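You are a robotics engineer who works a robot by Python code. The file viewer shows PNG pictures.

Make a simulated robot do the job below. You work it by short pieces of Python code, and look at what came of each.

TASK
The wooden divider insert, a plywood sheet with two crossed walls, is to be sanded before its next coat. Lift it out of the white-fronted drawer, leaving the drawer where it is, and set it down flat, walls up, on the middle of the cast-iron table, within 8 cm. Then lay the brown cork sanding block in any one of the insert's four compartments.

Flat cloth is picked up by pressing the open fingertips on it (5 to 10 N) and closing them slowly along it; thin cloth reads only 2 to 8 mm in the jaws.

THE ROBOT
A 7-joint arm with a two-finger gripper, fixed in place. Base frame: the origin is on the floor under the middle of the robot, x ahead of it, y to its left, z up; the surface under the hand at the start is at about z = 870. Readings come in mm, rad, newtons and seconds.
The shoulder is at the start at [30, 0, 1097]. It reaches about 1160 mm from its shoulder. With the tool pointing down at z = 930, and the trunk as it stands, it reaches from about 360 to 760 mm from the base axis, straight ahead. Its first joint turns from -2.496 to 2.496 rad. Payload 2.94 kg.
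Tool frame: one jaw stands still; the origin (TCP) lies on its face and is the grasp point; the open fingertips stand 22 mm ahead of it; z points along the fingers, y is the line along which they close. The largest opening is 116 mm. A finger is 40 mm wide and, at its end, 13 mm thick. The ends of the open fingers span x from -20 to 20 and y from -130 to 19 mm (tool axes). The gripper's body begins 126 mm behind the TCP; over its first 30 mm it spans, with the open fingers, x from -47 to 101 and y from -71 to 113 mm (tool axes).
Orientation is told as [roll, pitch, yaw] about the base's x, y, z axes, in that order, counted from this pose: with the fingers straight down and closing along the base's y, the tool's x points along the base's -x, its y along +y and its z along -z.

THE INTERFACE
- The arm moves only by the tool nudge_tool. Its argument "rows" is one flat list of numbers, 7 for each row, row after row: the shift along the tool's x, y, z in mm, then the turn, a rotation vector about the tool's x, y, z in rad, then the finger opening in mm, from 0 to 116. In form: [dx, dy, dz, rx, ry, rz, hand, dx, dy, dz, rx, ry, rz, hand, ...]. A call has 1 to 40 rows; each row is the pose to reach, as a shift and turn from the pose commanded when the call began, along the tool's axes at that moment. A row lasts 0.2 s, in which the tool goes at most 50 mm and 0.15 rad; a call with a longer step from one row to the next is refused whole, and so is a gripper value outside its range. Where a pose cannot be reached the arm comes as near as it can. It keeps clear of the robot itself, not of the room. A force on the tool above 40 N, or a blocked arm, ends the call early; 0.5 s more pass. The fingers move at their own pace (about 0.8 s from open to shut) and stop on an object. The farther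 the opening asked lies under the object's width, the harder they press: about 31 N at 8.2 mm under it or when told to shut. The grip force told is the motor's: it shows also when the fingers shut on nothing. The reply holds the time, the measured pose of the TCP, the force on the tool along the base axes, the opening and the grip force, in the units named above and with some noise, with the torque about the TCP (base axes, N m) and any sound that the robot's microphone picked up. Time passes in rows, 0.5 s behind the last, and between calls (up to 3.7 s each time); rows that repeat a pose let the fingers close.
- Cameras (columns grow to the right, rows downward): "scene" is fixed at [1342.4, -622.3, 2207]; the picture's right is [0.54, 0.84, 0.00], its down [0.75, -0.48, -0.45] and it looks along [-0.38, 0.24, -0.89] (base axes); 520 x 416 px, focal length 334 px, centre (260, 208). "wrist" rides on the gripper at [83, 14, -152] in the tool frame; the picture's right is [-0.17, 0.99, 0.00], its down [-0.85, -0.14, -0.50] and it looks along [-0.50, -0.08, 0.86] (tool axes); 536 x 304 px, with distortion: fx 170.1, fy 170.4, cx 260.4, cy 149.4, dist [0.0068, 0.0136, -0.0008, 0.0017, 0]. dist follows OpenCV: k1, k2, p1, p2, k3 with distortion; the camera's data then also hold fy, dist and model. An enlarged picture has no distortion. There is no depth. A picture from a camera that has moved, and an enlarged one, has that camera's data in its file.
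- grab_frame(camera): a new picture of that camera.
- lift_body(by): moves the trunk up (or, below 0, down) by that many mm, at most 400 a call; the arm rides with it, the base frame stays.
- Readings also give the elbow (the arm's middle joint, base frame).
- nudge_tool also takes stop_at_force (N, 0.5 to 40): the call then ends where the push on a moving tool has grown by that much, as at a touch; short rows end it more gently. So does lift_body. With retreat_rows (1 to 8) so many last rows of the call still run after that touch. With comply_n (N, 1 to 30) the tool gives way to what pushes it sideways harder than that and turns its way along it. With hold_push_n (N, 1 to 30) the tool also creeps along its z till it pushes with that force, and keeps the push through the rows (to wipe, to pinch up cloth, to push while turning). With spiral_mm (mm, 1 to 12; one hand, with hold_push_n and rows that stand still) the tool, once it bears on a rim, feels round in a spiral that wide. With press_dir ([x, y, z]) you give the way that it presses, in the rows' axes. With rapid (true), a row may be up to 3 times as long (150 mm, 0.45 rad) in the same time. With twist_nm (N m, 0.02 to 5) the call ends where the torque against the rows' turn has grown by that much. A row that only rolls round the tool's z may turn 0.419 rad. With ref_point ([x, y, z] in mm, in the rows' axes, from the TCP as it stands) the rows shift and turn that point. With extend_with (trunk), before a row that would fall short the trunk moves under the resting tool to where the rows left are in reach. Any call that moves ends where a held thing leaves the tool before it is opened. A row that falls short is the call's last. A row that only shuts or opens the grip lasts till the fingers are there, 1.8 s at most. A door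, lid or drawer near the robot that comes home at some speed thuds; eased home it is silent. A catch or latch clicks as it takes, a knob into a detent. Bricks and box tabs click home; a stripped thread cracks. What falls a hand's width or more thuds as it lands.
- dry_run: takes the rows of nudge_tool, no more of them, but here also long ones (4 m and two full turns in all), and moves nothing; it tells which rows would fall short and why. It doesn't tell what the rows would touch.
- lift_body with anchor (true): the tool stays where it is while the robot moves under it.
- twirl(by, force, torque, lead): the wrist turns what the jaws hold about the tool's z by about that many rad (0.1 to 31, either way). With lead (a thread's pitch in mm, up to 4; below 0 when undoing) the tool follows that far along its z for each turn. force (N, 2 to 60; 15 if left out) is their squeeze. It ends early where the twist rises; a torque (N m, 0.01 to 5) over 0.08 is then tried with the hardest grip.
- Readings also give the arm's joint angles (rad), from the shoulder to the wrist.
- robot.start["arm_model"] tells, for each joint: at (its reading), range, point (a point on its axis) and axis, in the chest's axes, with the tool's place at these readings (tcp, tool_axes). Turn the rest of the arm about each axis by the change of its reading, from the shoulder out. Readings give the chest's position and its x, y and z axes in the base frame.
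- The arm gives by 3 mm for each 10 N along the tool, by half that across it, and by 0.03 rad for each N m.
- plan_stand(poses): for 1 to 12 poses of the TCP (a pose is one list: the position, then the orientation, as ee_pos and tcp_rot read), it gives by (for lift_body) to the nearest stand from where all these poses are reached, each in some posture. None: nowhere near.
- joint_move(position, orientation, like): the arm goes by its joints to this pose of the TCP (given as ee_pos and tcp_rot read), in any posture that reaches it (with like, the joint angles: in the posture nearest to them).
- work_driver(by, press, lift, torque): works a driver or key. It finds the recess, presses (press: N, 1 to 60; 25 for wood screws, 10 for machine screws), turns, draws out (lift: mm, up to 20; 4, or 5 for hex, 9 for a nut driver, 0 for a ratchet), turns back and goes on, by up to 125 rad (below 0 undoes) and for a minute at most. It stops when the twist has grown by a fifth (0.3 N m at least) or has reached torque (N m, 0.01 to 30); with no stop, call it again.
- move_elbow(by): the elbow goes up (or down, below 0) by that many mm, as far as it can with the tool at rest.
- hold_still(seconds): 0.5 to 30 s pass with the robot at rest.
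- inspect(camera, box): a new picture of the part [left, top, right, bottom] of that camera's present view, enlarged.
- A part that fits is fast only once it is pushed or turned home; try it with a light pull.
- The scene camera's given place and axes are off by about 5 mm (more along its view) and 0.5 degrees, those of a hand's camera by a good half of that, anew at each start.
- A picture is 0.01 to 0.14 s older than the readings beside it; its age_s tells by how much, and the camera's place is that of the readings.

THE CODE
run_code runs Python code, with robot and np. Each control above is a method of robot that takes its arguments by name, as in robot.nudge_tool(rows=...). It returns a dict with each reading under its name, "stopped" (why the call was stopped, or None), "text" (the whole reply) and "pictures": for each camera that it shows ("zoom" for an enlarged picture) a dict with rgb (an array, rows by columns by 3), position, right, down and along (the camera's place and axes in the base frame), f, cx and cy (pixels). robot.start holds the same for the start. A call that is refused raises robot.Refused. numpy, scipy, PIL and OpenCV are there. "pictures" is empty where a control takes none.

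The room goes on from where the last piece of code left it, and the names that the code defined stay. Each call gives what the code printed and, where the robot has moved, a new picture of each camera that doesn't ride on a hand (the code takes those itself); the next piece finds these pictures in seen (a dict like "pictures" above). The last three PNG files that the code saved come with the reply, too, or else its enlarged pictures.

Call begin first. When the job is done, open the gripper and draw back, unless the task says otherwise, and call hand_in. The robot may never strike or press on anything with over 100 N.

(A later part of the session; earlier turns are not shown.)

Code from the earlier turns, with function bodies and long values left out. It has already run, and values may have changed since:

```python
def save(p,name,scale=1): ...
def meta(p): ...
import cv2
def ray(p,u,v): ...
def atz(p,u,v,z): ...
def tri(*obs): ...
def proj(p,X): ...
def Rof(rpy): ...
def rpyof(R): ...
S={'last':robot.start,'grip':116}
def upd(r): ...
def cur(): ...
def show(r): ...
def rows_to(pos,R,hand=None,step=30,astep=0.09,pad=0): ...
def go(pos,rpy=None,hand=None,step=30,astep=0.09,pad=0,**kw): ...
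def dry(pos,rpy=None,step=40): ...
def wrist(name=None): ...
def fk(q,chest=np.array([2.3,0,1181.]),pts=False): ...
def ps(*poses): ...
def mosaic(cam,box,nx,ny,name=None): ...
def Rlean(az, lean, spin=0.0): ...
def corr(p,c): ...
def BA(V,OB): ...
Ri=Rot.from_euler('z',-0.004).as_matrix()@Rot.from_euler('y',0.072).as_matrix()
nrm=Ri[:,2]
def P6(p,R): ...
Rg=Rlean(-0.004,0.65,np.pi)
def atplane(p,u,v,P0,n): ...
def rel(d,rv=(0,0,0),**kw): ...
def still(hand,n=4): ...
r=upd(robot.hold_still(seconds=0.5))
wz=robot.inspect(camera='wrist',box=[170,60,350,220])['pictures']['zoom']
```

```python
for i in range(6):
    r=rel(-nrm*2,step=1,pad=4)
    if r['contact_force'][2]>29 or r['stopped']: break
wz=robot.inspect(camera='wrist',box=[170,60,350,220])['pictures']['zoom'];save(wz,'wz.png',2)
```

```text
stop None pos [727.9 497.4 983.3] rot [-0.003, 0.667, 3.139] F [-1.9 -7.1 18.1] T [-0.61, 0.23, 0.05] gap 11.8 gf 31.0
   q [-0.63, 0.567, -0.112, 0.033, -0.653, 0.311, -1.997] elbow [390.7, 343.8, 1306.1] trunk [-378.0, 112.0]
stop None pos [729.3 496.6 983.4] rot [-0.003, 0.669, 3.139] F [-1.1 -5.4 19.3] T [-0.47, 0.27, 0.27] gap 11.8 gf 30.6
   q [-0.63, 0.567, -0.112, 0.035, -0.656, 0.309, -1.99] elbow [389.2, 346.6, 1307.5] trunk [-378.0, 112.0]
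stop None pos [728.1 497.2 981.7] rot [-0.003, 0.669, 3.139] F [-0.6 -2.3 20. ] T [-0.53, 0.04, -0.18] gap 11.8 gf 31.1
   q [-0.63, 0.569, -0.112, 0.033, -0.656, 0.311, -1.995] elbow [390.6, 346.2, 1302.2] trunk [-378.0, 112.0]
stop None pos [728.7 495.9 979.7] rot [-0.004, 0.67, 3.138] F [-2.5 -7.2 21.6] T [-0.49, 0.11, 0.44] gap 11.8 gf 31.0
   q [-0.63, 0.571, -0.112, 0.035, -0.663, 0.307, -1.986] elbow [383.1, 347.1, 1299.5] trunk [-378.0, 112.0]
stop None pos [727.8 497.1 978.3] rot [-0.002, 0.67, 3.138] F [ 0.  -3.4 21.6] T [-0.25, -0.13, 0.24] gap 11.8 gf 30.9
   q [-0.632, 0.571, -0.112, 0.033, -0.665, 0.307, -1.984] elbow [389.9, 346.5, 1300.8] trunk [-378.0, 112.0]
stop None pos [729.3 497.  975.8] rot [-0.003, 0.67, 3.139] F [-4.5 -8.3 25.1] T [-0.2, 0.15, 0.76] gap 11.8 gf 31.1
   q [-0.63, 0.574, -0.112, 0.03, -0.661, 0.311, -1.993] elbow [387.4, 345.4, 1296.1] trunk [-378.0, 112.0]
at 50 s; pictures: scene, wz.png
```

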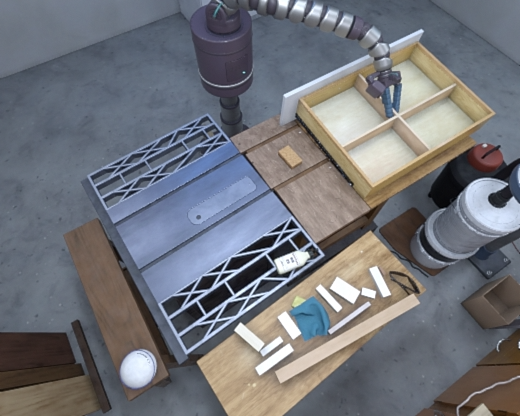

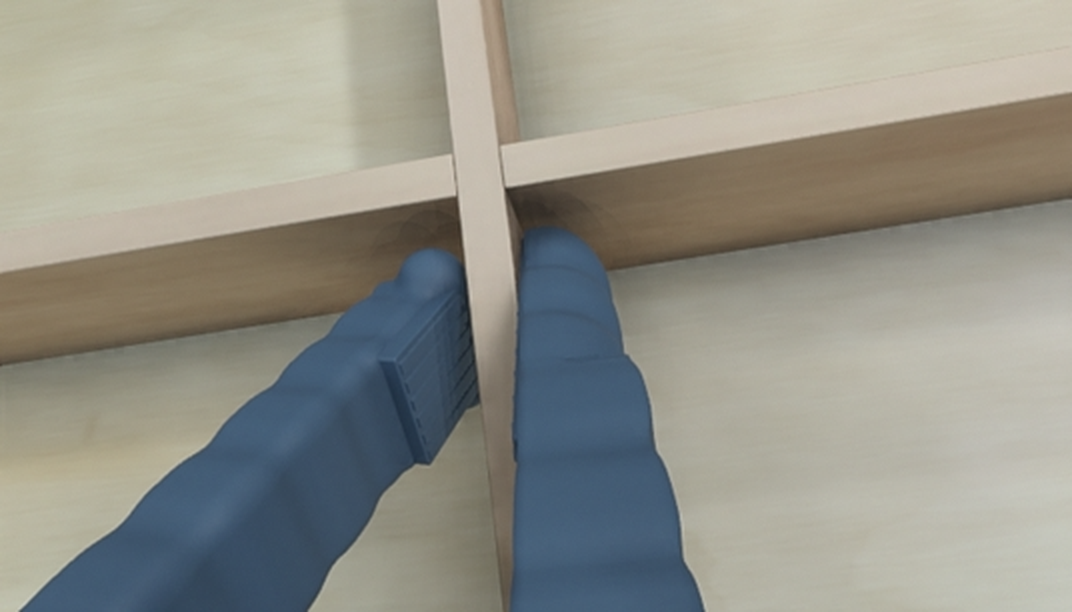

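```python
for i in range(7):
    r=rel(-nrm*3+[-0.3,-0.25,0],step=1,pad=0)
    if r['contact_force'][2]>33 or r['stopped']: break
for i in range(4):
    r=upd(robot.hold_still(seconds=0.5)); show(r)
print(r['text'])
wz=robot.inspect(camera='wrist',box=[210,100,300,190])['pictures']['zoom'];save(wz,'wz.png',2)
```

```text
stop None pos [728.5 496.2 972.8] rot [-0.005, 0.67, 3.138] F [-5.6 -8.7 24.7] T [-0.88, -0.09, 0.25] gap 11.8 gf 31.1
   q [-0.63, 0.579, -0.112, 0.024, -0.66, 0.311, -1.998] elbow [391.6, 344.8, 1293.7] trunk [-378.0, 112.0]
stop None pos [729.4 497.2 969.3] rot [-0.006, 0.67, 3.137] F [ 5.2 -0.1 17. ] T [-0.46, -0.03, -0.28] gap 11.8 gf 31.0
   q [-0.63, 0.578, -0.112, 0.03, -0.667, 0.305, -1.986] elbow [389.4, 346.9, 1291.1] trunk [-378.0, 112.0]
stop None pos [728.6 497.6 964.6] rot [-0.002, 0.667, 3.137] F [-1.5 -7.8 25.3] T [-1.09, -0.24, 0.26] gap 11.8 gf 30.9
   q [-0.634, 0.585, -0.11, 0.019, -0.667, 0.312, -1.993] elbow [388.2, 345.1, 1284.9] trunk [-378.0, 112.0]
stop None pos [727.5 497.6 962.3] rot [-0.004, 0.667, 3.137] F [ 5.5  0.3 14.6] T [-0.65, 0.11, -0.31] gap 11.8 gf 30.6
   q [-0.634, 0.581, -0.11, 0.03, -0.677, 0.304, -1.972] elbow [388.2, 345.0, 1289.2] trunk [-378.0, 112.0]
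stop None pos [727.1 496.6 958.1] rot [-0.004, 0.667, 3.137] F [-4.  -9.9 23.6] T [0.05, 0.13, 1.15] gap 11.8 gf 30.9
   q [-0.634, 0.583, -0.11, 0.03, -0.677, 0.304, -1.972] elbow [389.4, 346.5, 1283.3] trunk [-378.0, 112.0]
stop None pos [725.8 496.9 955.1] rot [-0.009, 0.666, 3.138] F [ 4.1  3.  13.9] T [-0.53, 0.12, -0.29] gap 11.8 gf 30.9
   q [-0.634, 0.585, -0.11, 0.031, -0.681, 0.298, -1.965] elbow [386.8, 347.1, 1282.6] trunk [-378.0, 112.0]
stop stopped in row 4: the force on the tool passed its limit at 50 N (the readings are from after the stop); the commanded pose is now the measured one pos [725.4 497.6 953.1] rot [-0.001, 0.666, 3.14] F [-3.5 -1.2 -3.2] T [-0.15, 0.47, 0.36] gap 11.8 gf 30.8
   q [-0.632, 0.586, -0.11, 0.028, -0.679, 0.302, -1.972] elbow [387.9, 347.1, 1280.0] trunk [-378.0, 112.0]
stop None pos [725.8 497.1 953.2] rot [-0.002, 0.665, -3.141] F [-6.9 -5.9  6.3] T [-0.36, 0.86, 0.84] gap 11.1 gf 30.5
   q [-0.632, 0.586, -0.11, 0.03, -0.679, 0.302, -1.972] elbow [391.2, 344.8, 1280.7] trunk [-378.0, 112.0]
stop None pos [726.3 496.6 953.1] rot [0.003, 0.667, -3.143] F [-7.  -6.4  5. ] T [-0.24, 0.28, 0.66] gap 11.1 gf 30.9
   q [-0.634, 0.585, -0.11, 0.031, -0.684, 0.3, -1.967] elbow [388.5, 344.5, 1284.8] trunk [-378.0, 112.0]
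stop None pos [726.  496.4 953.3] rot [0.003, 0.667, -3.143] F [-3.8 -2.6  1.7] T [0.43, -0.17, 0.29] gap 11.8 gf 30.9
   q [-0.634, 0.585, -0.11, 0.03, -0.682, 0.302, -1.967] elbow [388.5, 344.5, 1284.8] trunk [-378.0, 112.0]
stop None pos [726.  496.6 953.3] rot [0.003, 0.669, -3.143] F [-7.3 -4.9  6.5] T [-0.19, -0.03, 0.63] gap 11.4 gf 31.0
   q [-0.634, 0.585, -0.11, 0.031, -0.686, 0.3, -1.963] elbow [388.5, 344.5, 1284.8] trunk [-378.0, 112.0]
time: 59.2
ee_pos: [726.0, 496.6, 953.3]
tcp_rot: [0.003, 0.669, -3.143]
contact_force: [-7.3, -4.9, 6.5]
mean force: [-1.03, -0.72, -1.09]
wrist_torque: [-0.19, -0.03, 0.63]
finger_gap: 11.4
grip_force: 31.0
joint angles: [-0.634, 0.585, -0.11, 0.031, -0.686, 0.3, -1.963]
elbow: [388.5, 344.5, 1284.8]
trunk travel left (down, up): [-378.0, 112.0]
chest position: [2.6, 2.0, 1283.4]
chest axes: [[1.0, 0.0, -0.0023], [0.0, 1.0, -0.0023], [0.0023, 0.0023, 1.0]]
stops so far: 1, the hardest at 50 N
at 59 s; hardest force stop 50 N; pictures: scene, wz.png
```

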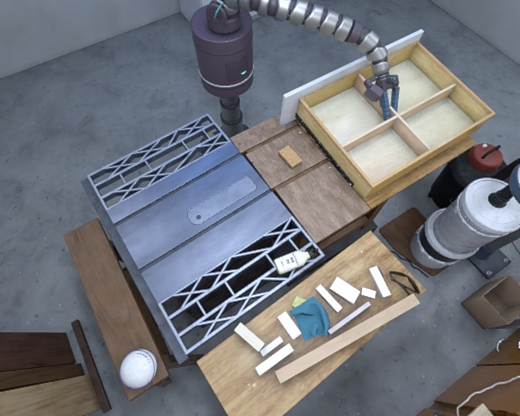

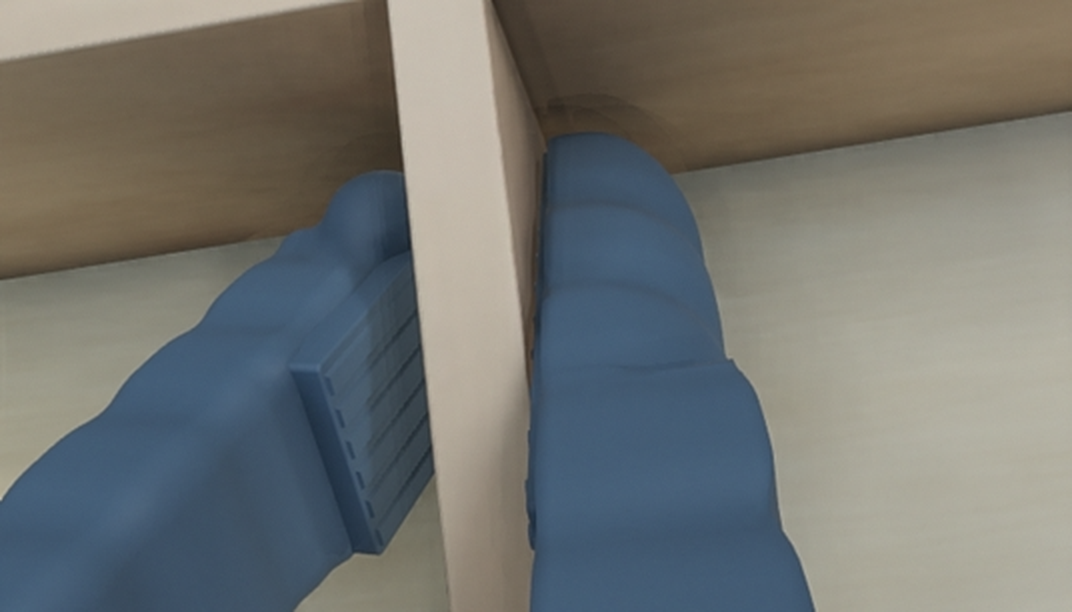

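```python
def sample(n=5,t=0.5):
    out=[]
    for i in range(n):
        r=upd(robot.hold_still(seconds=t)); out.append(list(r['contact_force'])+list(r['wrist_torque'])+[r['finger_gap'],r['grip_force']])
    out=np.array(out,float)
    print('  mean',np.round(out.mean(0),2).tolist(),'\n  std ',np.round(out.std(0),2).tolist(),'meanF',r.get('mean force'),'pos',r['ee_pos'],r['tcp_rot'])
    return out
r=still(22,3); sample(3)
r=go([725,497.8,956],Rg,step=1,pad=2); sample(3)
for h in (9,5.5):
    print('hand',h); r=still(h,5); sample(6)
```

```text
stop None pos [726.6 496.7 954.2] rot [-0.001, 0.66, -3.139] F [ 0.8 -0.2  0.6] T [-0.02, -0.02, 0.01] gap 21.7 gf 0.2
   q [-0.632, 0.586, -0.11, 0.028, -0.677, 0.304, -1.977] elbow [391.6, 343.2, 1279.6] trunk [-378.0, 112.0]
  mean [-0.27, -0.47, -0.1, 0.0, -0.01, 0.0, 21.7, 0.03] 
  std  [0.37, 0.49, 0.22, 0.01, 0.01, 0.02, 0.0, 0.05] meanF [-0.11, 0.41, 0.07] pos [726.5, 496.7, 954.2] [-0.001, 0.66, -3.139]
stop None pos [725.5 497.2 953.1] rot [-0.003, 0.654, 3.136] F [ 0.1 -3.9 -0.8] T [0.05, -0.01, 0.06] gap 21.7 gf 0.0
   q [-0.628, 0.588, -0.113, 0.023, -0.663, 0.309, -1.984] elbow [390.3, 346.4, 1281.4] trunk [-378.0, 112.0]
  mean [0.37, -3.57, -0.63, 0.07, 0.0, 0.14, 21.7, 0.03] 
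  std  [0.34, 0.39, 0.31, 0.03, 0.01, 0.03, 0.0, 0.05] meanF [0.66, -3.65, -0.79] pos [725.4, 497.2, 953.1] [-0.003, 0.654, 3.136]
hand 9
stop None pos [725.3 497.3 953.1] rot [-0.003, 0.654, 3.137] F [ 1.7 -4.5  0.3] T [0.03, -0.06, 0.35] gap 11.7 gf 12.2
   q [-0.627, 0.588, -0.113, 0.023, -0.66, 0.311, -1.991] elbow [390.8, 340.9, 1282.0] trunk [-378.0, 112.0]
  mean [1.3, -3.28, 0.1, 0.03, 0.01, 0.37, 11.7, 12.43] 
  std  [0.45, 0.44, 0.28, 0.04, 0.07, 0.03, 0.0, 0.35] meanF [1.3, -3.66, -0.23] pos [725.3, 497.4, 953.1] [-0.003, 0.654, 3.139]
hand 5.5
stop None pos [722.5 498.5 955.4] rot [-0.001, 0.654, 3.137] F [-1.4 -3.   1.3] T [0.11, 0.02, 0.51] gap 11.7 gf 19.5
   q [-0.628, 0.59, -0.115, 0.019, -0.658, 0.312, -1.997] elbow [387.8, 344.9, 1279.8] trunk [-378.0, 112.0]
  mean [-2.57, -4.53, 2.73, -0.26, 0.01, 0.36, 11.7, 19.13] 
  std  [2.78, 2.15, 2.1, 0.45, 0.13, 0.25, 0.0, 0.3] meanF [-0.79, -2.85, 2.42] pos [723.3, 498.1, 955.7] [-0.002, 0.651, 3.141]
at 74 s; pictures: scene
```

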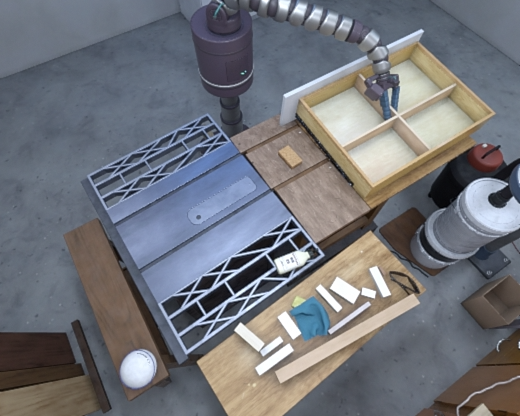

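```python
def edges(p=None):
    if p is None: p=robot.inspect(camera='wrist',box=[170,40,350,200])['pictures']['zoom']
    g=cv2.GaussianBlur(np.asarray(p['rgb']).astype(np.float32).mean(2),(0,0),1.0)
    out=[]
    for u in (60,440):
        c=g[:,u-4:u+5].mean(1);d=np.gradient(c)
        i=int(np.argmin(d[3:260]))+3
        j=int(np.argmax(d[i+8:min(i+130,300)]))+i+8
        def sub(k): 
            a,b,cc=d[k-1],d[k],d[k+1]; return k+0.5*(a-cc)/(a-2*b+cc+1e-9)
        out+=[sub(i),sub(j)]
    return np.array(out),p
e0,p=edges(); print(e0); save(p,'e0.png',2)
r=still(0,3)
print(edges()[0])
r=rel(nrm*20,rv=(0.012,0,0),step=5,stop_at_force=32)
print(r['time'],edges()[0])
for i in range(8):
    r=upd(robot.hold_still(seconds=0.5)); print(r['time'],r['contact_force'],r['mean force'],r['wrist_torque'],r['finger_gap'],r['ee_pos'],edges()[0])
e1,p=edges(); save(p,'e1.png',2)
```

```text
[135.9 196.4  68.9 135.2]
stop None pos [724.1 496.9 955.3] rot [0.001, 0.655, 3.141] F [-1.7 -3.2  2.6] T [-0.42, 0.17, 0.0] gap 11.7 gf 18.7
   q [-0.628, 0.588, -0.115, 0.019, -0.66, 0.312, -1.995] elbow [390.5, 344.0, 1280.3] trunk [-378.0, 112.0]
[135.7 196.4  69.1 135.5]
stop None pos [725.3 497.7 971.9] rot [-0.002, 0.65, 3.137] F [-4.7 -4.1 -6.9] T [0.12, -0.25, 0.65] gap 11.8 gf 19.5
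   q [-0.62, 0.567, -0.119, 0.038, -0.649, 0.307, -1.984] elbow [390.1, 346.2, 1302.4] trunk [-378.0, 112.0]
75.9 [152.8 203.8  86.9 142.5]
76.4 [-2.4, -2.3, -8.2] [-2.24, -1.59, -8.84] [-0.23, -0.04, 0.28] 11.5 [725.4, 497.8, 972.3] [153.3 203.6  87.5 142.4]
76.9 [-2.6, -1.9, -9.5] [-2.46, -1.92, -8.73] [-0.36, 0.19, 0.31] 11.5 [725.4, 497.8, 972.3] [153.4 203.8  87.4 142.4]
77.4 [-2.7, -1.0, -9.0] [-3.26, -1.31, -8.97] [-0.32, 0.11, 0.27] 11.5 [725.4, 497.8, 972.4] [153.7 204.3  87.1 142.5]
78.0 [-3.8, -1.2, -8.7] [-3.37, -1.15, -9.11] [-0.36, 0.09, 0.28] 11.5 [723.3, 497.0, 972.9] [153.7 204.4  87.1 142.7]
78.5 [-3.8, -1.4, -8.3] [-3.56, -1.15, -8.8] [-0.44, 0.05, 0.19] 11.5 [723.3, 497.0, 972.9] [153.7 204.4  87.2 142.7]
79.0 [-3.9, -0.9, -9.0] [-3.98, -1.18, -8.54] [-0.37, -0.09, 0.24] 11.5 [723.3, 497.0, 973.0] [153.7 204.4  87.4 142.8]
79.5 [-3.6, -1.4, -9.2] [-3.68, -1.09, -8.5] [-0.31, 0.02, 0.33] 11.5 [723.3, 497.0, 973.0] [153.9 204.6  87.4 142.8]
80.0 [-3.0, 0.2, -8.6] [-3.25, -1.29, -8.53] [-0.3, -0.04, 0.27] 11.5 [723.3, 497.0, 973.1] [153.9 204.6  87.4 142.9]
at 80 s; pictures: scene, e0.png, e1.png
```

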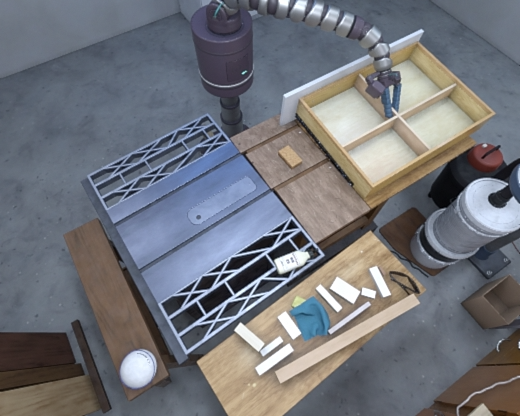

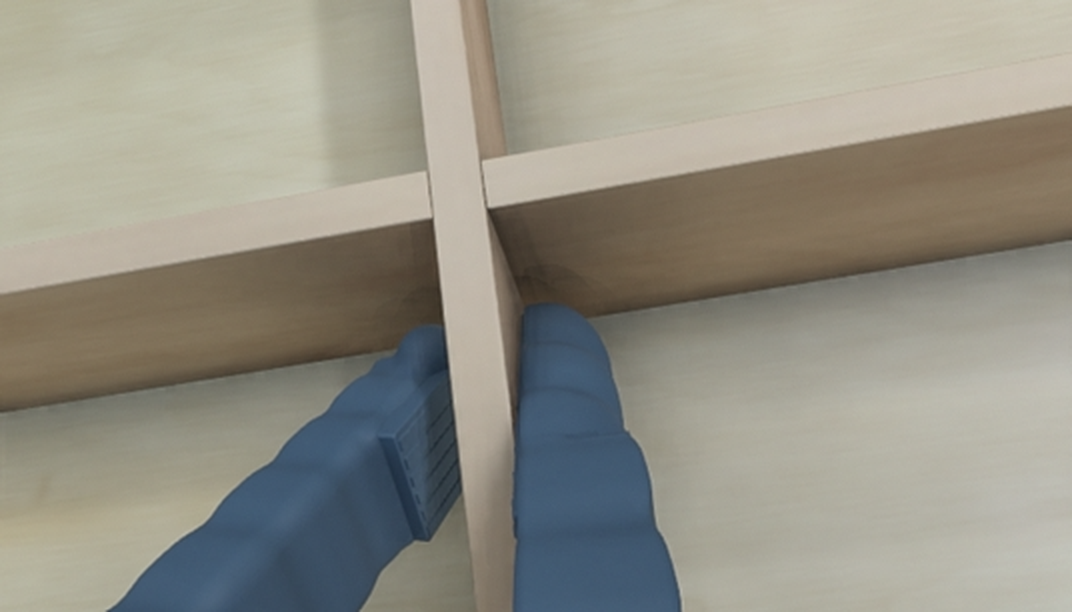

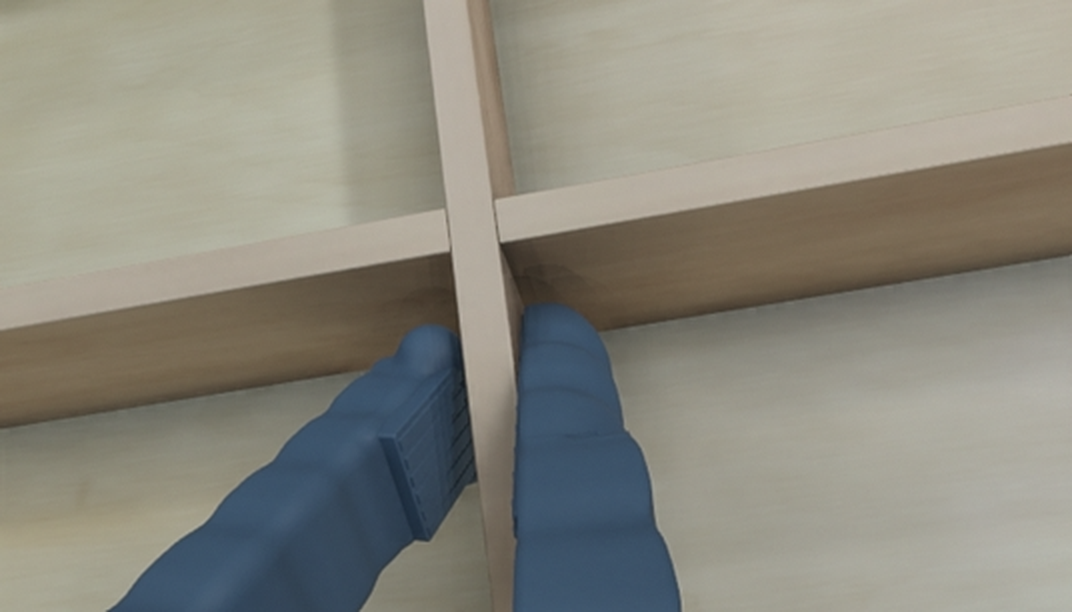

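```python
print(r['text'])
r=rel(-nrm*3,step=1.5)
r=still(25,3); print(r['text'])
r=go([724,496.8,955],Rg,step=3,pad=2)
r=still(0,1); print(r['text'])
sample(4)
r=still(25,3)
```

```text
time: 80.0
ee_pos: [723.3, 497.0, 973.1]
tcp_rot: [-0.004, 0.654, 3.138]
contact_force: [-3.0, 0.2, -8.6]
mean force: [-3.25, -1.29, -8.53]
wrist_torque: [-0.3, -0.04, 0.27]
finger_gap: 11.5
grip_force: 19.0
joint angles: [-0.62, 0.567, -0.119, 0.04, -0.654, 0.305, -1.977]
elbow: [389.0, 343.4, 1303.3]
trunk travel left (down, up): [-378.0, 112.0]
chest position: [3.3, 3.5, 1285.2]
chest axes: [[1.0, 0.0, -0.0023], [0.0, 1.0, -0.0025], [0.0023, 0.0025, 1.0]]
stops so far: 1, the hardest at 50 N
stop None pos [723.3 497.  973.1] rot [-0.004, 0.658, 3.136] F [-2.3 -4.1  2.2] T [-0.57, 0.23, 0.13] gap 11.5 gf 18.9
   q [-0.621, 0.569, -0.119, 0.038, -0.658, 0.307, -1.976] elbow [391.1, 347.7, 1297.9] trunk [-378.0, 112.0]
stop None pos [723.8 496.8 973.4] rot [-0.006, 0.663, 3.135] F [-0.4 -2.6  1.1] T [-0.08, 0.0, -0.02] gap 25.4 gf 0.0
   q [-0.62, 0.567, -0.119, 0.042, -0.665, 0.304, -1.967] elbow [388.2, 342.6, 1303.9] trunk [-378.0, 112.0]
time: 82.1
ee_pos: [723.8, 496.8, 973.4]
tcp_rot: [-0.006, 0.663, 3.135]
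contact_force: [-0.4, -2.6, 1.1]
mean force: [-1.18, -2.86, -0.3]
wrist_torque: [-0.08, 0.0, -0.02]
finger_gap: 25.4
grip_force: 0.0
joint angles: [-0.62, 0.567, -0.119, 0.042, -0.665, 0.304, -1.967]
elbow: [388.2, 342.6, 1303.9]
joints allow a turn about the tool's z of: [5.236, -0.873]
trunk travel left (down, up): [-378.0, 112.0]
chest position: [2.3, 1.8, 1282.9]
chest axes: [[1.0, -0.0001, -0.002], [0.0001, 1.0, -0.0018], [0.002, 0.0018, 1.0]]
stops so far: 1, the hardest at 50 N
stop None pos [725.7 496.6 953.1] rot [-0.017, 0.647, 3.123] F [0.5 0.4 0.3] T [-0.01, -0.04, 0.01] gap 25.4 gf 0.1
   q [-0.648, 0.59, -0.096, 0.019, -0.634, 0.309, -2.007] elbow [390.8, 346.1, 1280.2] trunk [-378.0, 112.0]
stop None pos [724.2 496.9 953.5] rot [-0.007, 0.646, 3.138] F [ 2.9  3.  -1.3] T [-0.14, -0.14, -0.49] gap 11.7 gf 31.6
   q [-0.648, 0.586, -0.096, 0.023, -0.639, 0.305, -2.011] elbow [386.6, 348.7, 1284.3] trunk [-378.0, 112.0]
time: 84.9
ee_pos: [724.2, 496.9, 953.5]
tcp_rot: [-0.007, 0.646, 3.138]
contact_force: [2.9, 3.0, -1.3]
mean force: [0.05, 0.16, 0.66]
wrist_torque: [-0.14, -0.14, -0.49]
finger_gap: 11.7
grip_force: 31.6
joint angles: [-0.648, 0.586, -0.096, 0.023, -0.639, 0.305, -2.011]
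elbow: [386.6, 348.7, 1284.3]
joints allow a turn about the tool's z of: [5.236, -0.873]
trunk travel left (down, up): [-378.0, 112.0]
chest position: [2.3, 2.3, 1283.2]
chest axes: [[1.0, 0.0001, -0.0021], [-0.0001, 1.0, -0.0022], [0.0021, 0.0022, 1.0]]
stops so far: 1, the hardest at 50 N
  mean [-3.32, -2.2, 1.95, -0.33, -0.11, 0.36, 11.58, 30.92] 
  std  [3.59, 4.47, 4.19, 0.34, 0.3, 0.68, 0.29, 0.36] meanF [-2.3, -1.33, 1.79] pos [724.2, 496.4, 953.8] [-0.003, 0.644, 3.14]
stop None pos [724.9 497.  952.5] rot [-0.001, 0.643, -3.142] F [ 1.   0.2 -0.4] T [-0.02, 0.04, 0.02] gap 24.0 gf 0.1
   q [-0.646, 0.586, -0.098, 0.021, -0.635, 0.309, -2.018] elbow [385.8, 347.5, 1281.4] trunk [-378.0, 112.0]
at 89 s; pictures: scene
```

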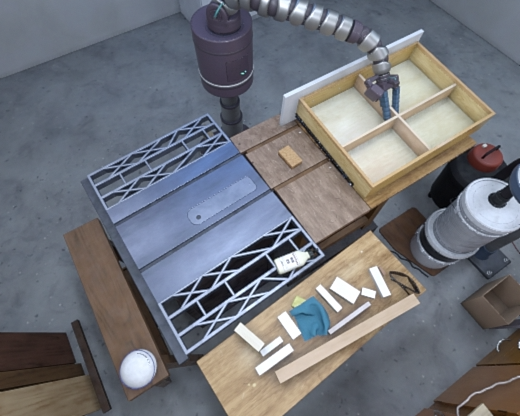

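```python
r=still(9,4); sample(2)
print(edges()[0])
for i in range(6):
    r=upd(robot.nudge_tool(rows=rows_to(cur()[0]+nrm*2,cur()[1],step=1))); print(r['contact_force'],r['wrist_torque'],r['finger_gap'],r['grip_force'],r['ee_pos'],edges()[0])
sample(4)
```

```text
stop None pos [724.8 497.1 952.3] rot [0.001, 0.641, -3.142] F [0.5 1.  0.2] T [-0.02, 0.06, -0.04] gap 11.8 gf 8.4
   q [-0.646, 0.588, -0.098, 0.019, -0.632, 0.311, -2.023] elbow [389.2, 345.2, 1282.3] trunk [-378.0, 112.0]
  mean [-0.95, 2.3, -0.5, -0.0, -0.01, -0.02, 11.8, 7.75] 
  std  [0.05, 0.3, 0.6, 0.02, 0.02, 0.0, 0.0, 0.25] meanF [-0.57, 1.71, 0.57] pos [724.8, 497.1, 952.3] [0.001, 0.641, -3.142]
[134.7 195.   68.3 134.2]
[-3.8, -1.2, 0.0] [-0.13, 0.05, 0.27] 11.8 12.5 [724.9, 497.0, 952.3] [135.9 196.3  67.  133.1]
[-4.8, -2.7, -3.3] [-0.04, -0.09, 0.38] 11.5 12.4 [725.0, 497.1, 952.4] [135.9 196.1  67.3 133.3]
[-2.5, 0.2, -3.5] [-0.44, 0.14, 0.11] 11.9 12.8 [725.7, 497.1, 958.0] [141.6 198.4  74.6 136.9]
[-6.1, -6.2, 3.8] [0.71, -0.16, 1.01] 11.9 12.1 [725.8, 497.5, 959.6] [145.1 200.9  76.9 138. ]
[-2.6, -0.2, -4.4] [-0.16, 0.08, 0.32] 11.9 12.9 [725.9, 497.8, 960.0] [145.8 200.9  77.9 138.2]
[-7.6, -5.4, 0.1] [0.58, -0.18, 1.11] 11.9 13.6 [727.2, 497.3, 963.5] [148.3 201.9  81.3 139.6]
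  mean [0.6, 0.48, -0.85, -0.14, -0.02, 0.24, 11.9, 12.62] 
  std  [0.77, 0.54, 0.47, 0.02, 0.04, 0.04, 0.0, 0.26] meanF [1.1, 0.99, -0.54] pos [727.1, 497.5, 964.3] [-0.004, 0.645, 3.133]
at 97 s; pictures: scene, 337_zoom.png, 339_zoom.png, 341_zoom.png
```

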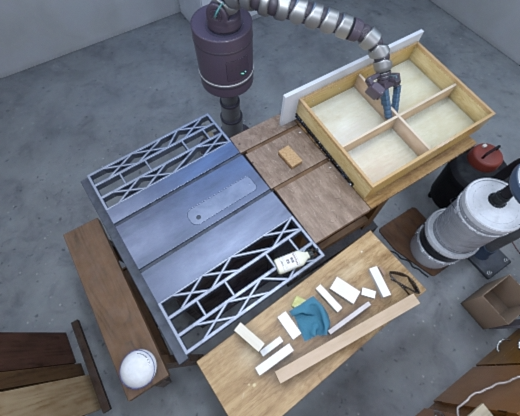

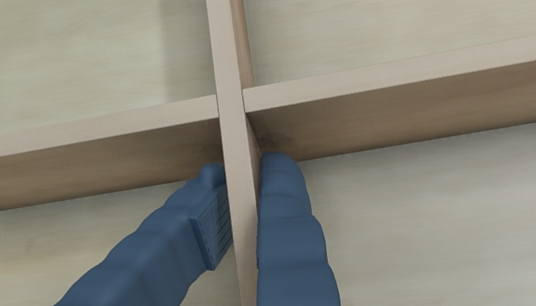

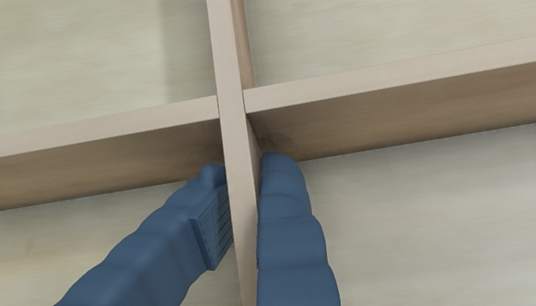

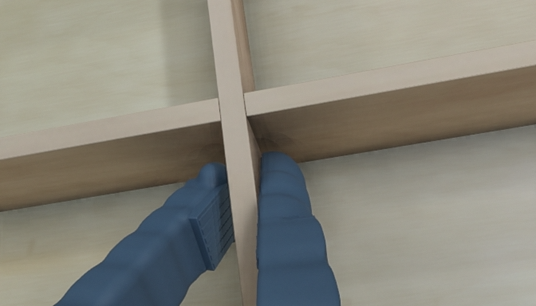

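```python
r=still(24,3)
r=go([722,494.5,955],Rg,step=3,pad=2)
r=rel(-nrm*22,step=1,stop_at_force=3)
zfloor=cur()[0].copy()
print(edges()[0])
r=rel(nrm*5,step=2,pad=1)
r=rel(Ri[:,0]*14,step=1,stop_at_force=3)
print(edges()[0])
r=rel(-Ri[:,0]*3,step=2,pad=1)
e,p=edges(); save(p,'e0.png',2)
```

```text
stop None pos [727.1 497.1 964.6] rot [-0.013, 0.641, 3.126] F [ 0.6  0.8 -0.1] T [0.02, 0.0, 0.03] gap 24.0 gf 0.0
   q [-0.639, 0.578, -0.101, 0.026, -0.627, 0.311, -2.011] elbow [389.7, 346.0, 1291.6] trunk [-378.0, 112.0]
stop None pos [720.  493.4 954.2] rot [-0.007, 0.649, 3.13] F [-0.4  0.1 -0.1] T [0.01, 0.02, -0.04] gap 24.0 gf 0.2
   q [-0.648, 0.572, -0.099, 0.047, -0.663, 0.295, -1.953] elbow [389.9, 347.2, 1294.9] trunk [-378.0, 112.0]
stop stopped in row 21: the force on the tool changed by as much as was asked; the commanded pose now lies on the row's line, as far along as the tool got pos [720.1 494.1 937.2] rot [-0.006, 0.649, 3.131] F [-0.4 -0.6  1.9] T [0.0, 0.04, 0.02] gap 24.0 gf 0.0
   q [-0.648, 0.593, -0.101, 0.026, -0.667, 0.3, -1.969] elbow [387.9, 346.7, 1272.4] trunk [-378.0, 112.0]
[107.7 184.6  34.2 118.6]
stop None pos [719.5 495.6 942.2] rot [-0.007, 0.649, 3.129] F [ 0.3 -0.5  0.7] T [0.01, 0.02, -0.01] gap 24.0 gf 0.1
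   q [-0.646, 0.588, -0.103, 0.031, -0.667, 0.3, -1.963] elbow [386.8, 351.3, 1277.7] trunk [-378.0, 112.0]
stop stopped in row 15: the force on the tool changed by as much as was asked; the commanded pose now lies on the row's line, as far along as the tool got pos [731.5 496.2 941.7] rot [0.001, 0.644, 3.131] F [ 0.5  0.4 -0.1] T [-0.02, 0.02, 0.0] gap 24.0 gf 0.0
   q [-0.766, 0.634, -0.014, -0.044, -0.546, 0.335, -2.143] elbow [384.1, 351.4, 1247.5] trunk [-381.0, 109.0]
[140.7 203.9  71.1 139.9]
stop None pos [730.1 495.  942.8] rot [-0.001, 0.647, 3.13] F [-0.4  0.4  0.1] T [0.0, 0.02, 0.01] gap 24.0 gf 0.1
   q [-0.782, 0.613, -0.002, -0.012, -0.562, 0.314, -2.103] elbow [382.7, 352.5, 1264.4] trunk [-381.0, 109.0]
at 110 s; pictures: scene, e0.png
```

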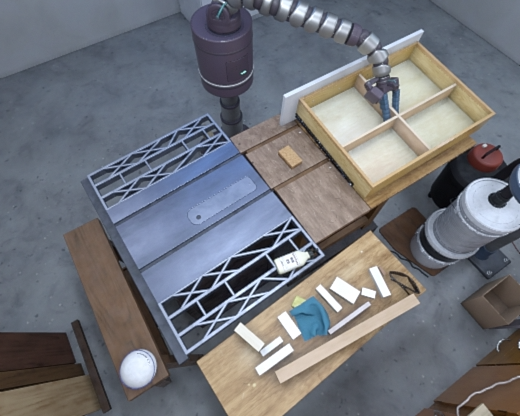

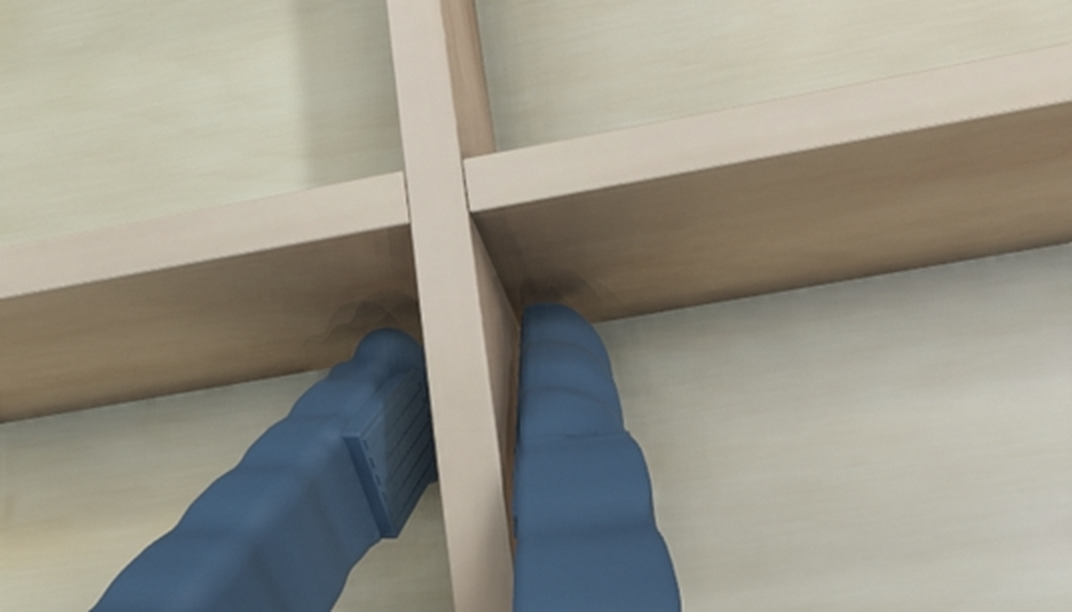

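```python
r=go([728.5,497.2,941.5],Rg,step=1,pad=3)
r=still(0,2); sample(4)
print(edges()[0])
r=rel(nrm*22+[-2.5,0,0],rv=(0.012,0,0),step=4,stop_at_force=32)
print(r['time'],edges()[0])
for i in range(10):
    r=upd(robot.hold_still(seconds=0.5)); print(r['time'],r['contact_force'],r['mean force'],r['wrist_torque'],r['finger_gap'],r['grip_force'],r['ee_pos'],edges()[0])
e1,p=edges(); save(p,'e1.png',2)
```

```text
stop None pos [727.4 496.7 941.9] rot [0.006, 0.651, -3.138] F [ 1.3 -1.   0.3] T [0.05, 0.02, 0.05] gap 24.0 gf 0.0
   q [-0.791, 0.609, 0.0, -0.003, -0.574, 0.307, -2.093] elbow [381.2, 355.7, 1263.6] trunk [-381.0, 109.0]
stop None pos [726.1 496.2 940.9] rot [-0.002, 0.653, -3.141] F [1.2 2.8 0.5] T [-0.27, -0.04, -0.21] gap 11.3 gf 31.0
   q [-0.801, 0.6, 0.009, 0.012, -0.586, 0.293, -2.068] elbow [381.2, 354.5, 1268.4] trunk [-381.0, 109.0]
  mean [-4.82, -1.12, 2.55, -0.47, -0.36, -0.29, 11.32, 31.0] 
  std  [6.18, 2.83, 3.84, 0.49, 0.37, 0.37, 0.08, 0.49] meanF [-2.4, -1.24, 1.27] pos [727.7, 497.4, 940.7] [0.0, 0.651, -3.141]
[126.6 194.7  58.9 133.6]
stop None pos [727.3 496.9 956.6] rot [0.0, 0.645, -3.14] F [ -0.4   4.8 -20.5] T [-1.62, 0.48, -0.81] gap 11.4 gf 31.0
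   q [-0.792, 0.579, 0.003, 0.031, -0.586, 0.291, -2.065] elbow [383.9, 354.7, 1289.0] trunk [-381.0, 109.0]
116.2 [134.  198.3  67.5 137.8]
116.7 [-0.1, 1.1, -17.4] [-1.77, 1.61, -17.54] [-0.29, 0.17, -0.02] 11.4 31.3 [727.8, 497.1, 957.0] [144.2 200.4  78.4 139.8]
117.2 [-0.7, 1.0, -17.5] [-1.42, 1.01, -17.34] [-0.26, 0.27, 0.08] 11.4 31.2 [727.8, 497.2, 957.3] [144.3 200.7  78.5 140. ]
117.7 [-0.5, 0.4, -15.2] [-1.06, 0.46, -16.81] [-0.41, 0.21, -0.14] 11.4 30.9 [727.8, 497.3, 957.4] [144.3 200.8  78.5 140.1]
118.2 [-3.4, 0.5, -17.0] [-1.48, 0.03, -16.88] [-0.24, -0.2, 0.29] 11.4 30.7 [728.6, 496.7, 958.9] [144.4 200.9  78.7 140.3]
118.8 [-1.0, 0.8, -12.9] [-1.61, -0.06, -16.28] [-0.49, 0.32, 0.17] 11.4 30.5 [727.5, 496.6, 960.1] [145.  200.9  79.9 140.7]
119.3 [-0.7, 0.7, -15.3] [-2.24, -0.02, -15.41] [-0.31, 0.19, -0.08] 11.4 30.7 [727.5, 498.4, 957.7] [145.5 201.3  79.9 140.9]
119.8 [0.4, 2.3, -16.7] [-2.56, -0.7, -15.19] [-0.55, 0.11, -0.31] 11.4 30.9 [728.4, 497.6, 959.1] [145.9 201.5  80.4 141.1]
120.3 [0.7, 2.5, -18.5] [-2.94, -0.24, -14.01] [-0.56, 0.12, -0.1] 10.9 31.1 [727.9, 498.7, 959.8] [146.5 202.2  80.9 141.7]
120.8 [2.4, 1.2, -13.7] [-2.07, -0.51, -12.13] [-0.28, 0.1, -0.47] 12.3 31.1 [727.7, 497.9, 959.9] [147.4 202.2  82.4 142.4]
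121.3 [-0.1, -1.4, -8.7] [-1.64, -0.34, -8.05] [-0.09, 0.09, 0.21] 11.8 31.0 [728.0, 495.8, 960.9] [148.2 202.5  83.6 143. ]
at 121 s; pictures: scene, e1.png
```

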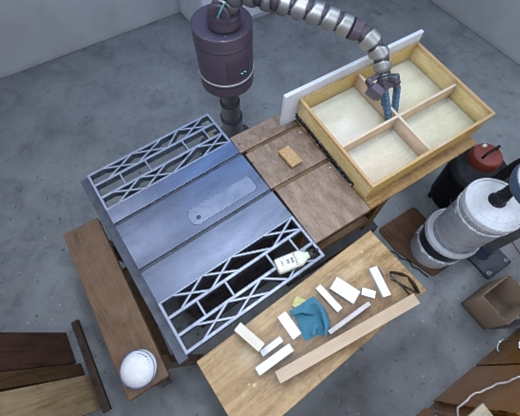

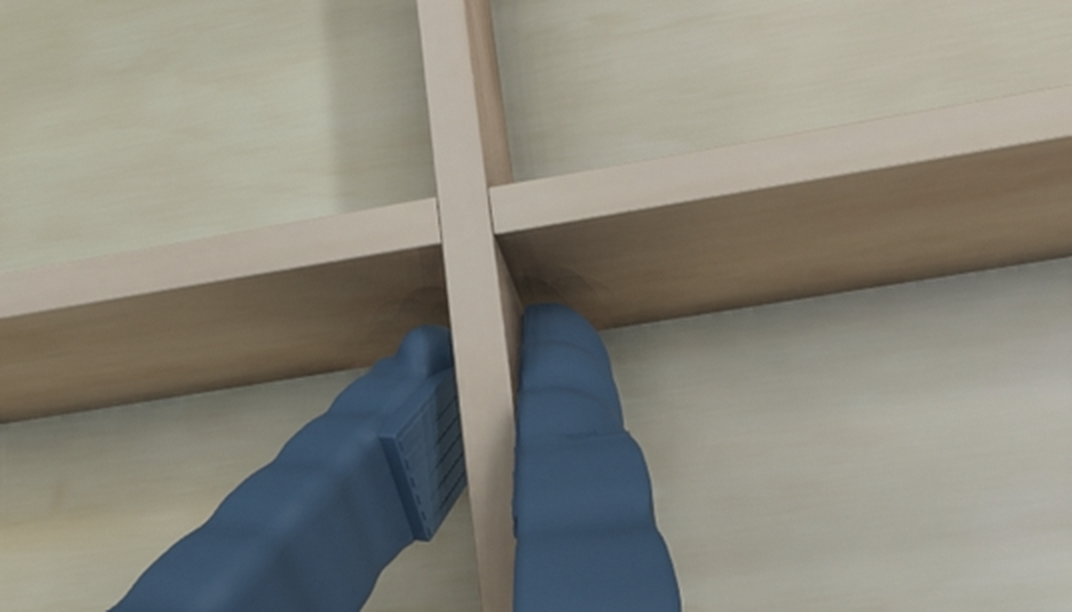

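```python
def quiet(fn,*a,**k):
    import io,contextlib
    with contextlib.redirect_stdout(io.StringIO()): return fn(*a,**k)
def goto2(p,R,**k):
    r=quiet(go,p,R,**k)
    if r['stopped']: print('STOP',r['stopped']); return r
    return quiet(go,p,R,step=2,pad=1)
quiet(rel,-nrm*2,step=2); quiet(still,24,3)
for z in (970,982,992,1000):
    goto2(np.array([724+(z-955)*0.072,496.8,z]),Rg,step=4,pad=1)
    r=quiet(still,0,2); print('z',z,r['ee_pos'],r['finger_gap']); sample(7)
    quiet(still,24,3)
show(S['last'])
```

```text
z 970 [725.8, 497.5, 970.7] 11.5
  mean [-1.41, -2.04, 0.2, 0.32, -0.24, 0.14, 11.5, 30.89] 
  std  [1.67, 0.64, 0.58, 0.29, 0.22, 0.13, 0.0, 0.27] meanF [-2.74, -2.38, 0.88] pos [725.7, 497.2, 970.7] [0.001, 0.645, -3.143]
z 982 [725.2, 498.1, 985.5] 11.3
  mean [-0.7, -3.14, 0.77, -0.11, -0.05, 0.16, 11.3, 30.97] 
  std  [1.81, 1.19, 0.75, 0.3, 0.27, 0.25, 0.0, 0.2] meanF [-1.33, -3.58, 1.54] pos [724.9, 498.2, 985.6] [-0.001, 0.646, 3.141]
z 992 [727.0, 497.3, 992.4] 11.5
  mean [0.34, 2.01, 0.41, 0.04, -0.0, -0.07, 11.5, 30.91] 
  std  [1.17, 0.46, 0.41, 0.05, 0.27, 0.27, 0.0, 0.25] meanF [0.37, 2.15, 0.54] pos [726.9, 497.3, 992.4] [0.003, 0.648, 3.142]
z 1000 [725.8, 497.8, 1000.4] 11.7
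  mean [0.46, 2.53, 0.37, -0.02, -0.01, 0.08, 11.7, 30.7] 
  std  [0.66, 0.62, 0.53, 0.04, 0.18, 0.1, 0.0, 0.23] meanF [0.53, 3.14, 0.36] pos [725.8, 497.7, 1000.4] [0.003, 0.644, 3.14]
stop None pos [ 727.2  496.  1000.6] rot [0.005, 0.642, 3.138] F [-0.7  0.3  0.7] T [0.01, -0.03, -0.03] gap 23.7 gf 0.0
   q [-0.764, 0.545, -0.017, 0.054, -0.586, 0.3, -2.063] elbow [384.2, 352.5, 1328.4] trunk [-379.0, 111.0]
at 152 s; pictures: scene
```

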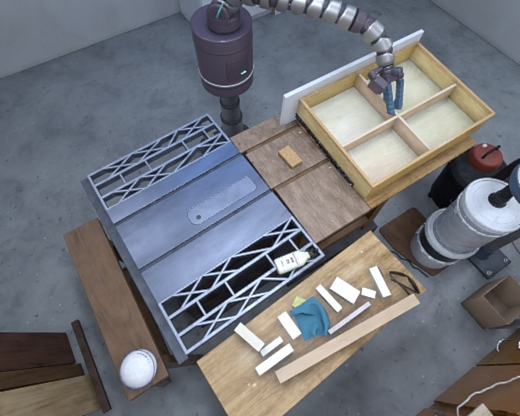

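```python
def hang(z,x=727,R=None,y=497.0,lift=20,n=10,rv=(0.012,0,0),back=2.5):
    if R is None: R=Rg
    goto2(np.array([x,y,z]),R,step=4,pad=1)
    r=quiet(still,0,2); print('grip',r['ee_pos'],r['tcp_rot'],r['finger_gap'],r['grip_force'],edges()[0])
    r=quiet(rel,nrm*lift+[-back,0,0],rv=rv,step=3,stop_at_force=32)
    print(r['time'],r['stopped'],edges()[0])
    for i in range(n):
        r=upd(robot.hold_still(seconds=0.5)); print(r['time'],r['contact_force'],r['mean force'],r['wrist_torque'],r['finger_gap'],r['ee_pos'],edges()[0])
        if r['mean force'][2]>-12: break
def setback():
    r=S['last']
    for i in range(30):
        if r['mean force'][2]>-3: break
        r=quiet(rel,-nrm*2.5,step=2.5,pad=2)
    quiet(still,24,3)
hang(978)
e1,p=edges(); save(p,'e1.png',2)
setback(); show(S['last'])
```

```text
grip [727.1, 498.4, 977.7] [-0.001, 0.651, 3.139] 11.5 31.4 [161.  207.8  97.  148. ]
157.6 None [161.4 207.   97.4 147.1]
158.1 [3.5, -0.8, -18.5] [2.4, -0.1, -17.74] [-0.32, -0.05, 0.05] 11.5 [726.7, 496.9, 996.9] [161.5 207.   97.4 147. ]
158.6 [3.9, 0.4, -17.6] [3.11, 0.29, -17.76] [-0.38, 0.02, -0.09] 11.5 [726.6, 497.1, 996.9] [161.5 207.   97.4 147. ]
159.1 [4.2, -0.4, -17.4] [3.26, -0.14, -18.05] [-0.35, -0.03, -0.05] 11.5 [726.6, 497.0, 996.8] [161.6 207.   97.4 147. ]
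159.7 [3.1, 0.7, -17.5] [3.06, 0.3, -18.03] [-0.37, 0.09, 0.04] 11.5 [726.6, 497.2, 996.8] [161.6 207.   97.4 147. ]
160.2 [2.8, 0.1, -17.6] [3.13, 0.1, -17.78] [-0.42, 0.09, -0.08] 11.5 [726.6, 497.0, 996.9] [161.6 207.   97.5 147. ]
160.7 [3.3, -0.2, -18.8] [3.27, -0.08, -18.19] [-0.37, 0.0, 0.0] 11.5 [726.6, 497.0, 996.8] [161.6 207.   97.5 146.9]
161.2 [2.6, -0.4, -18.0] [3.44, -0.26, -18.27] [-0.36, -0.04, -0.02] 11.5 [726.6, 497.0, 996.9] [161.7 207.   97.5 147. ]
161.7 [2.6, 0.3, -18.5] [3.36, -0.38, -18.17] [-0.4, 0.08, 0.0] 11.5 [726.5, 497.0, 996.8] [161.6 207.   97.5 147. ]
162.2 [2.6, -1.1, -17.6] [3.21, -0.14, -17.8] [-0.38, 0.2, 0.02] 11.5 [726.5, 496.9, 996.8] [161.7 207.   97.5 147. ]
162.7 [3.2, 0.2, -17.7] [3.06, 0.18, -18.31] [-0.37, 0.12, 0.01] 11.5 [726.5, 497.1, 996.8] [161.7 207.1  97.5 147. ]
stop None pos [724.4 498.  982.9] rot [-0.025, 0.651, 3.126] F [-0.4  0.6  0.7] T [-0.01, -0.02, 0.01] gap 23.6 gf 0.0
   q [-0.744, 0.546, -0.031, 0.066, -0.616, 0.279, -2.004] elbow [383.6, 350.2, 1317.8] trunk [-379.0, 111.0]
at 175 s; pictures: scene, e1.png
```

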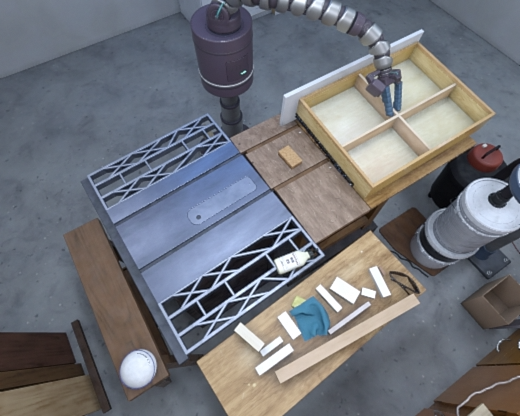

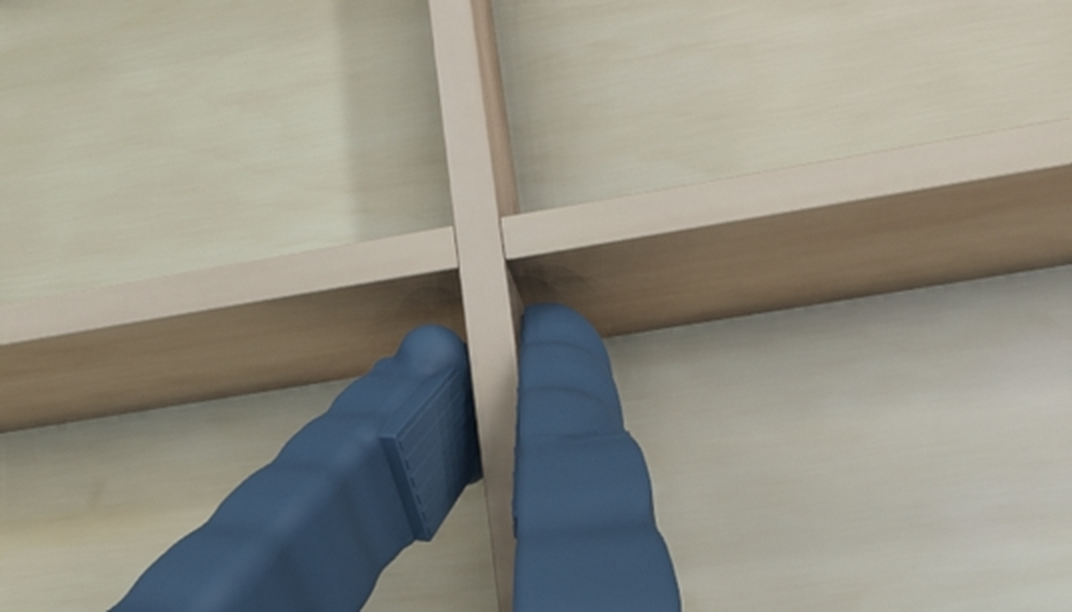

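```python
quiet(rel,[0,-2,0],step=2)
hang(978,lift=20,n=3,back=1.2)
def smooth_rows(d,rv=(0,0,0),n=10):
    p0,Rc=cur(); dt=Rc.T@np.array(d,float); rt=Rc.T@np.array(rv,float); rows=[]
    for i in range(1,n+1):
        s=0.5-0.5*np.cos(np.pi*i/n); rows+=list(dt*s)+list(rt*s)+[S['grip']]
    return [float(x) for x in rows]
def sm(d,rv=(0,0,0),n=10,**kw):
    r=upd(robot.nudge_tool(rows=smooth_rows(d,rv,n),**kw))
    print(r['time'],r['stopped'],'pos',r['ee_pos'],r['tcp_rot'],'F',r['contact_force'],'T',r['wrist_torque'],r['finger_gap'],r['grip_force'],edges()[0]); return r
def hold(t):
    r=upd(robot.hold_still(seconds=t)); print(r['time'],'hold',r['ee_pos'],'meanF',r['mean force'],'T',r['wrist_torque'],r['finger_gap'],r['grip_force'],edges()[0]); return r
hold(8)
sm(nrm*15,n=2); sm(-nrm*15,n=2); sm(nrm*15,n=1); sm(-nrm*15,n=1)
hold(2)
```

```text
grip [727.5, 499.0, 978.9] [0.0, 0.651, -3.141] 11.7 31.0 [163.1 209.2  99.2 149.2]
180.0 None [165.8 210.2 102.2 150.6]
180.5 [0.2, 3.1, -17.8] [0.66, 3.02, -17.95] [-0.15, 0.06, 0.19] 11.7 [728.0, 497.3, 991.7] [165.9 210.4 102.1 150.5]
181.0 [0.2, 2.8, -17.9] [0.46, 2.5, -17.51] [-0.13, 0.08, 0.23] 11.7 [727.9, 497.2, 991.6] [165.9 210.4 102.2 150.6]
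181.5 [0.1, 2.8, -18.3] [0.82, 3.15, -17.79] [-0.09, 0.02, 0.23] 11.7 [727.9, 497.2, 991.6] [166.  210.5 102.2 150.6]
189.5 hold [727.1, 497.3, 993.3] meanF [0.13, 1.72, -17.35] T [-0.34, 0.05, 0.22] 11.7 31.3 [166.9 212.4 102.9 152.4]
190.4 None pos [729.8, 497.9, 1015.3] [-0.002, 0.653, 3.14] F [4.3, 0.2, -17.1] T [-0.25, -0.03, 0.15] 11.7 31.3 [166.8 211.4 103.2 151.9]
191.0 None pos [728.5, 497.4, 999.0] [-0.001, 0.653, 3.141] F [7.1, 2.3, -14.8] T [-0.35, -0.11, 0.23] 11.7 30.9 [167.1 213.3 103.5 153.9]
191.7 None pos [727.7, 498.9, 1013.1] [-0.002, 0.65, 3.141] F [1.8, 0.4, -16.5] T [-0.31, 0.16, 0.24] 11.7 31.2 [167.8 211.8 104.3 152.1]
192.4 None pos [727.7, 496.8, 996.2] [-0.003, 0.656, 3.138] F [3.2, 1.4, -18.4] T [-0.26, -0.18, 0.33] 11.7 31.2 [168.2 213.  104.4 153.3]
194.4 hold [727.7, 496.7, 996.0] meanF [3.12, 0.46, -17.01] T [-0.36, 0.05, 0.31] 11.7 30.6 [168.4 213.1 104.4 153.1]
at 194 s; pictures: scene, 494_zoom.png, 496_zoom.png, 498_zoom.png
```

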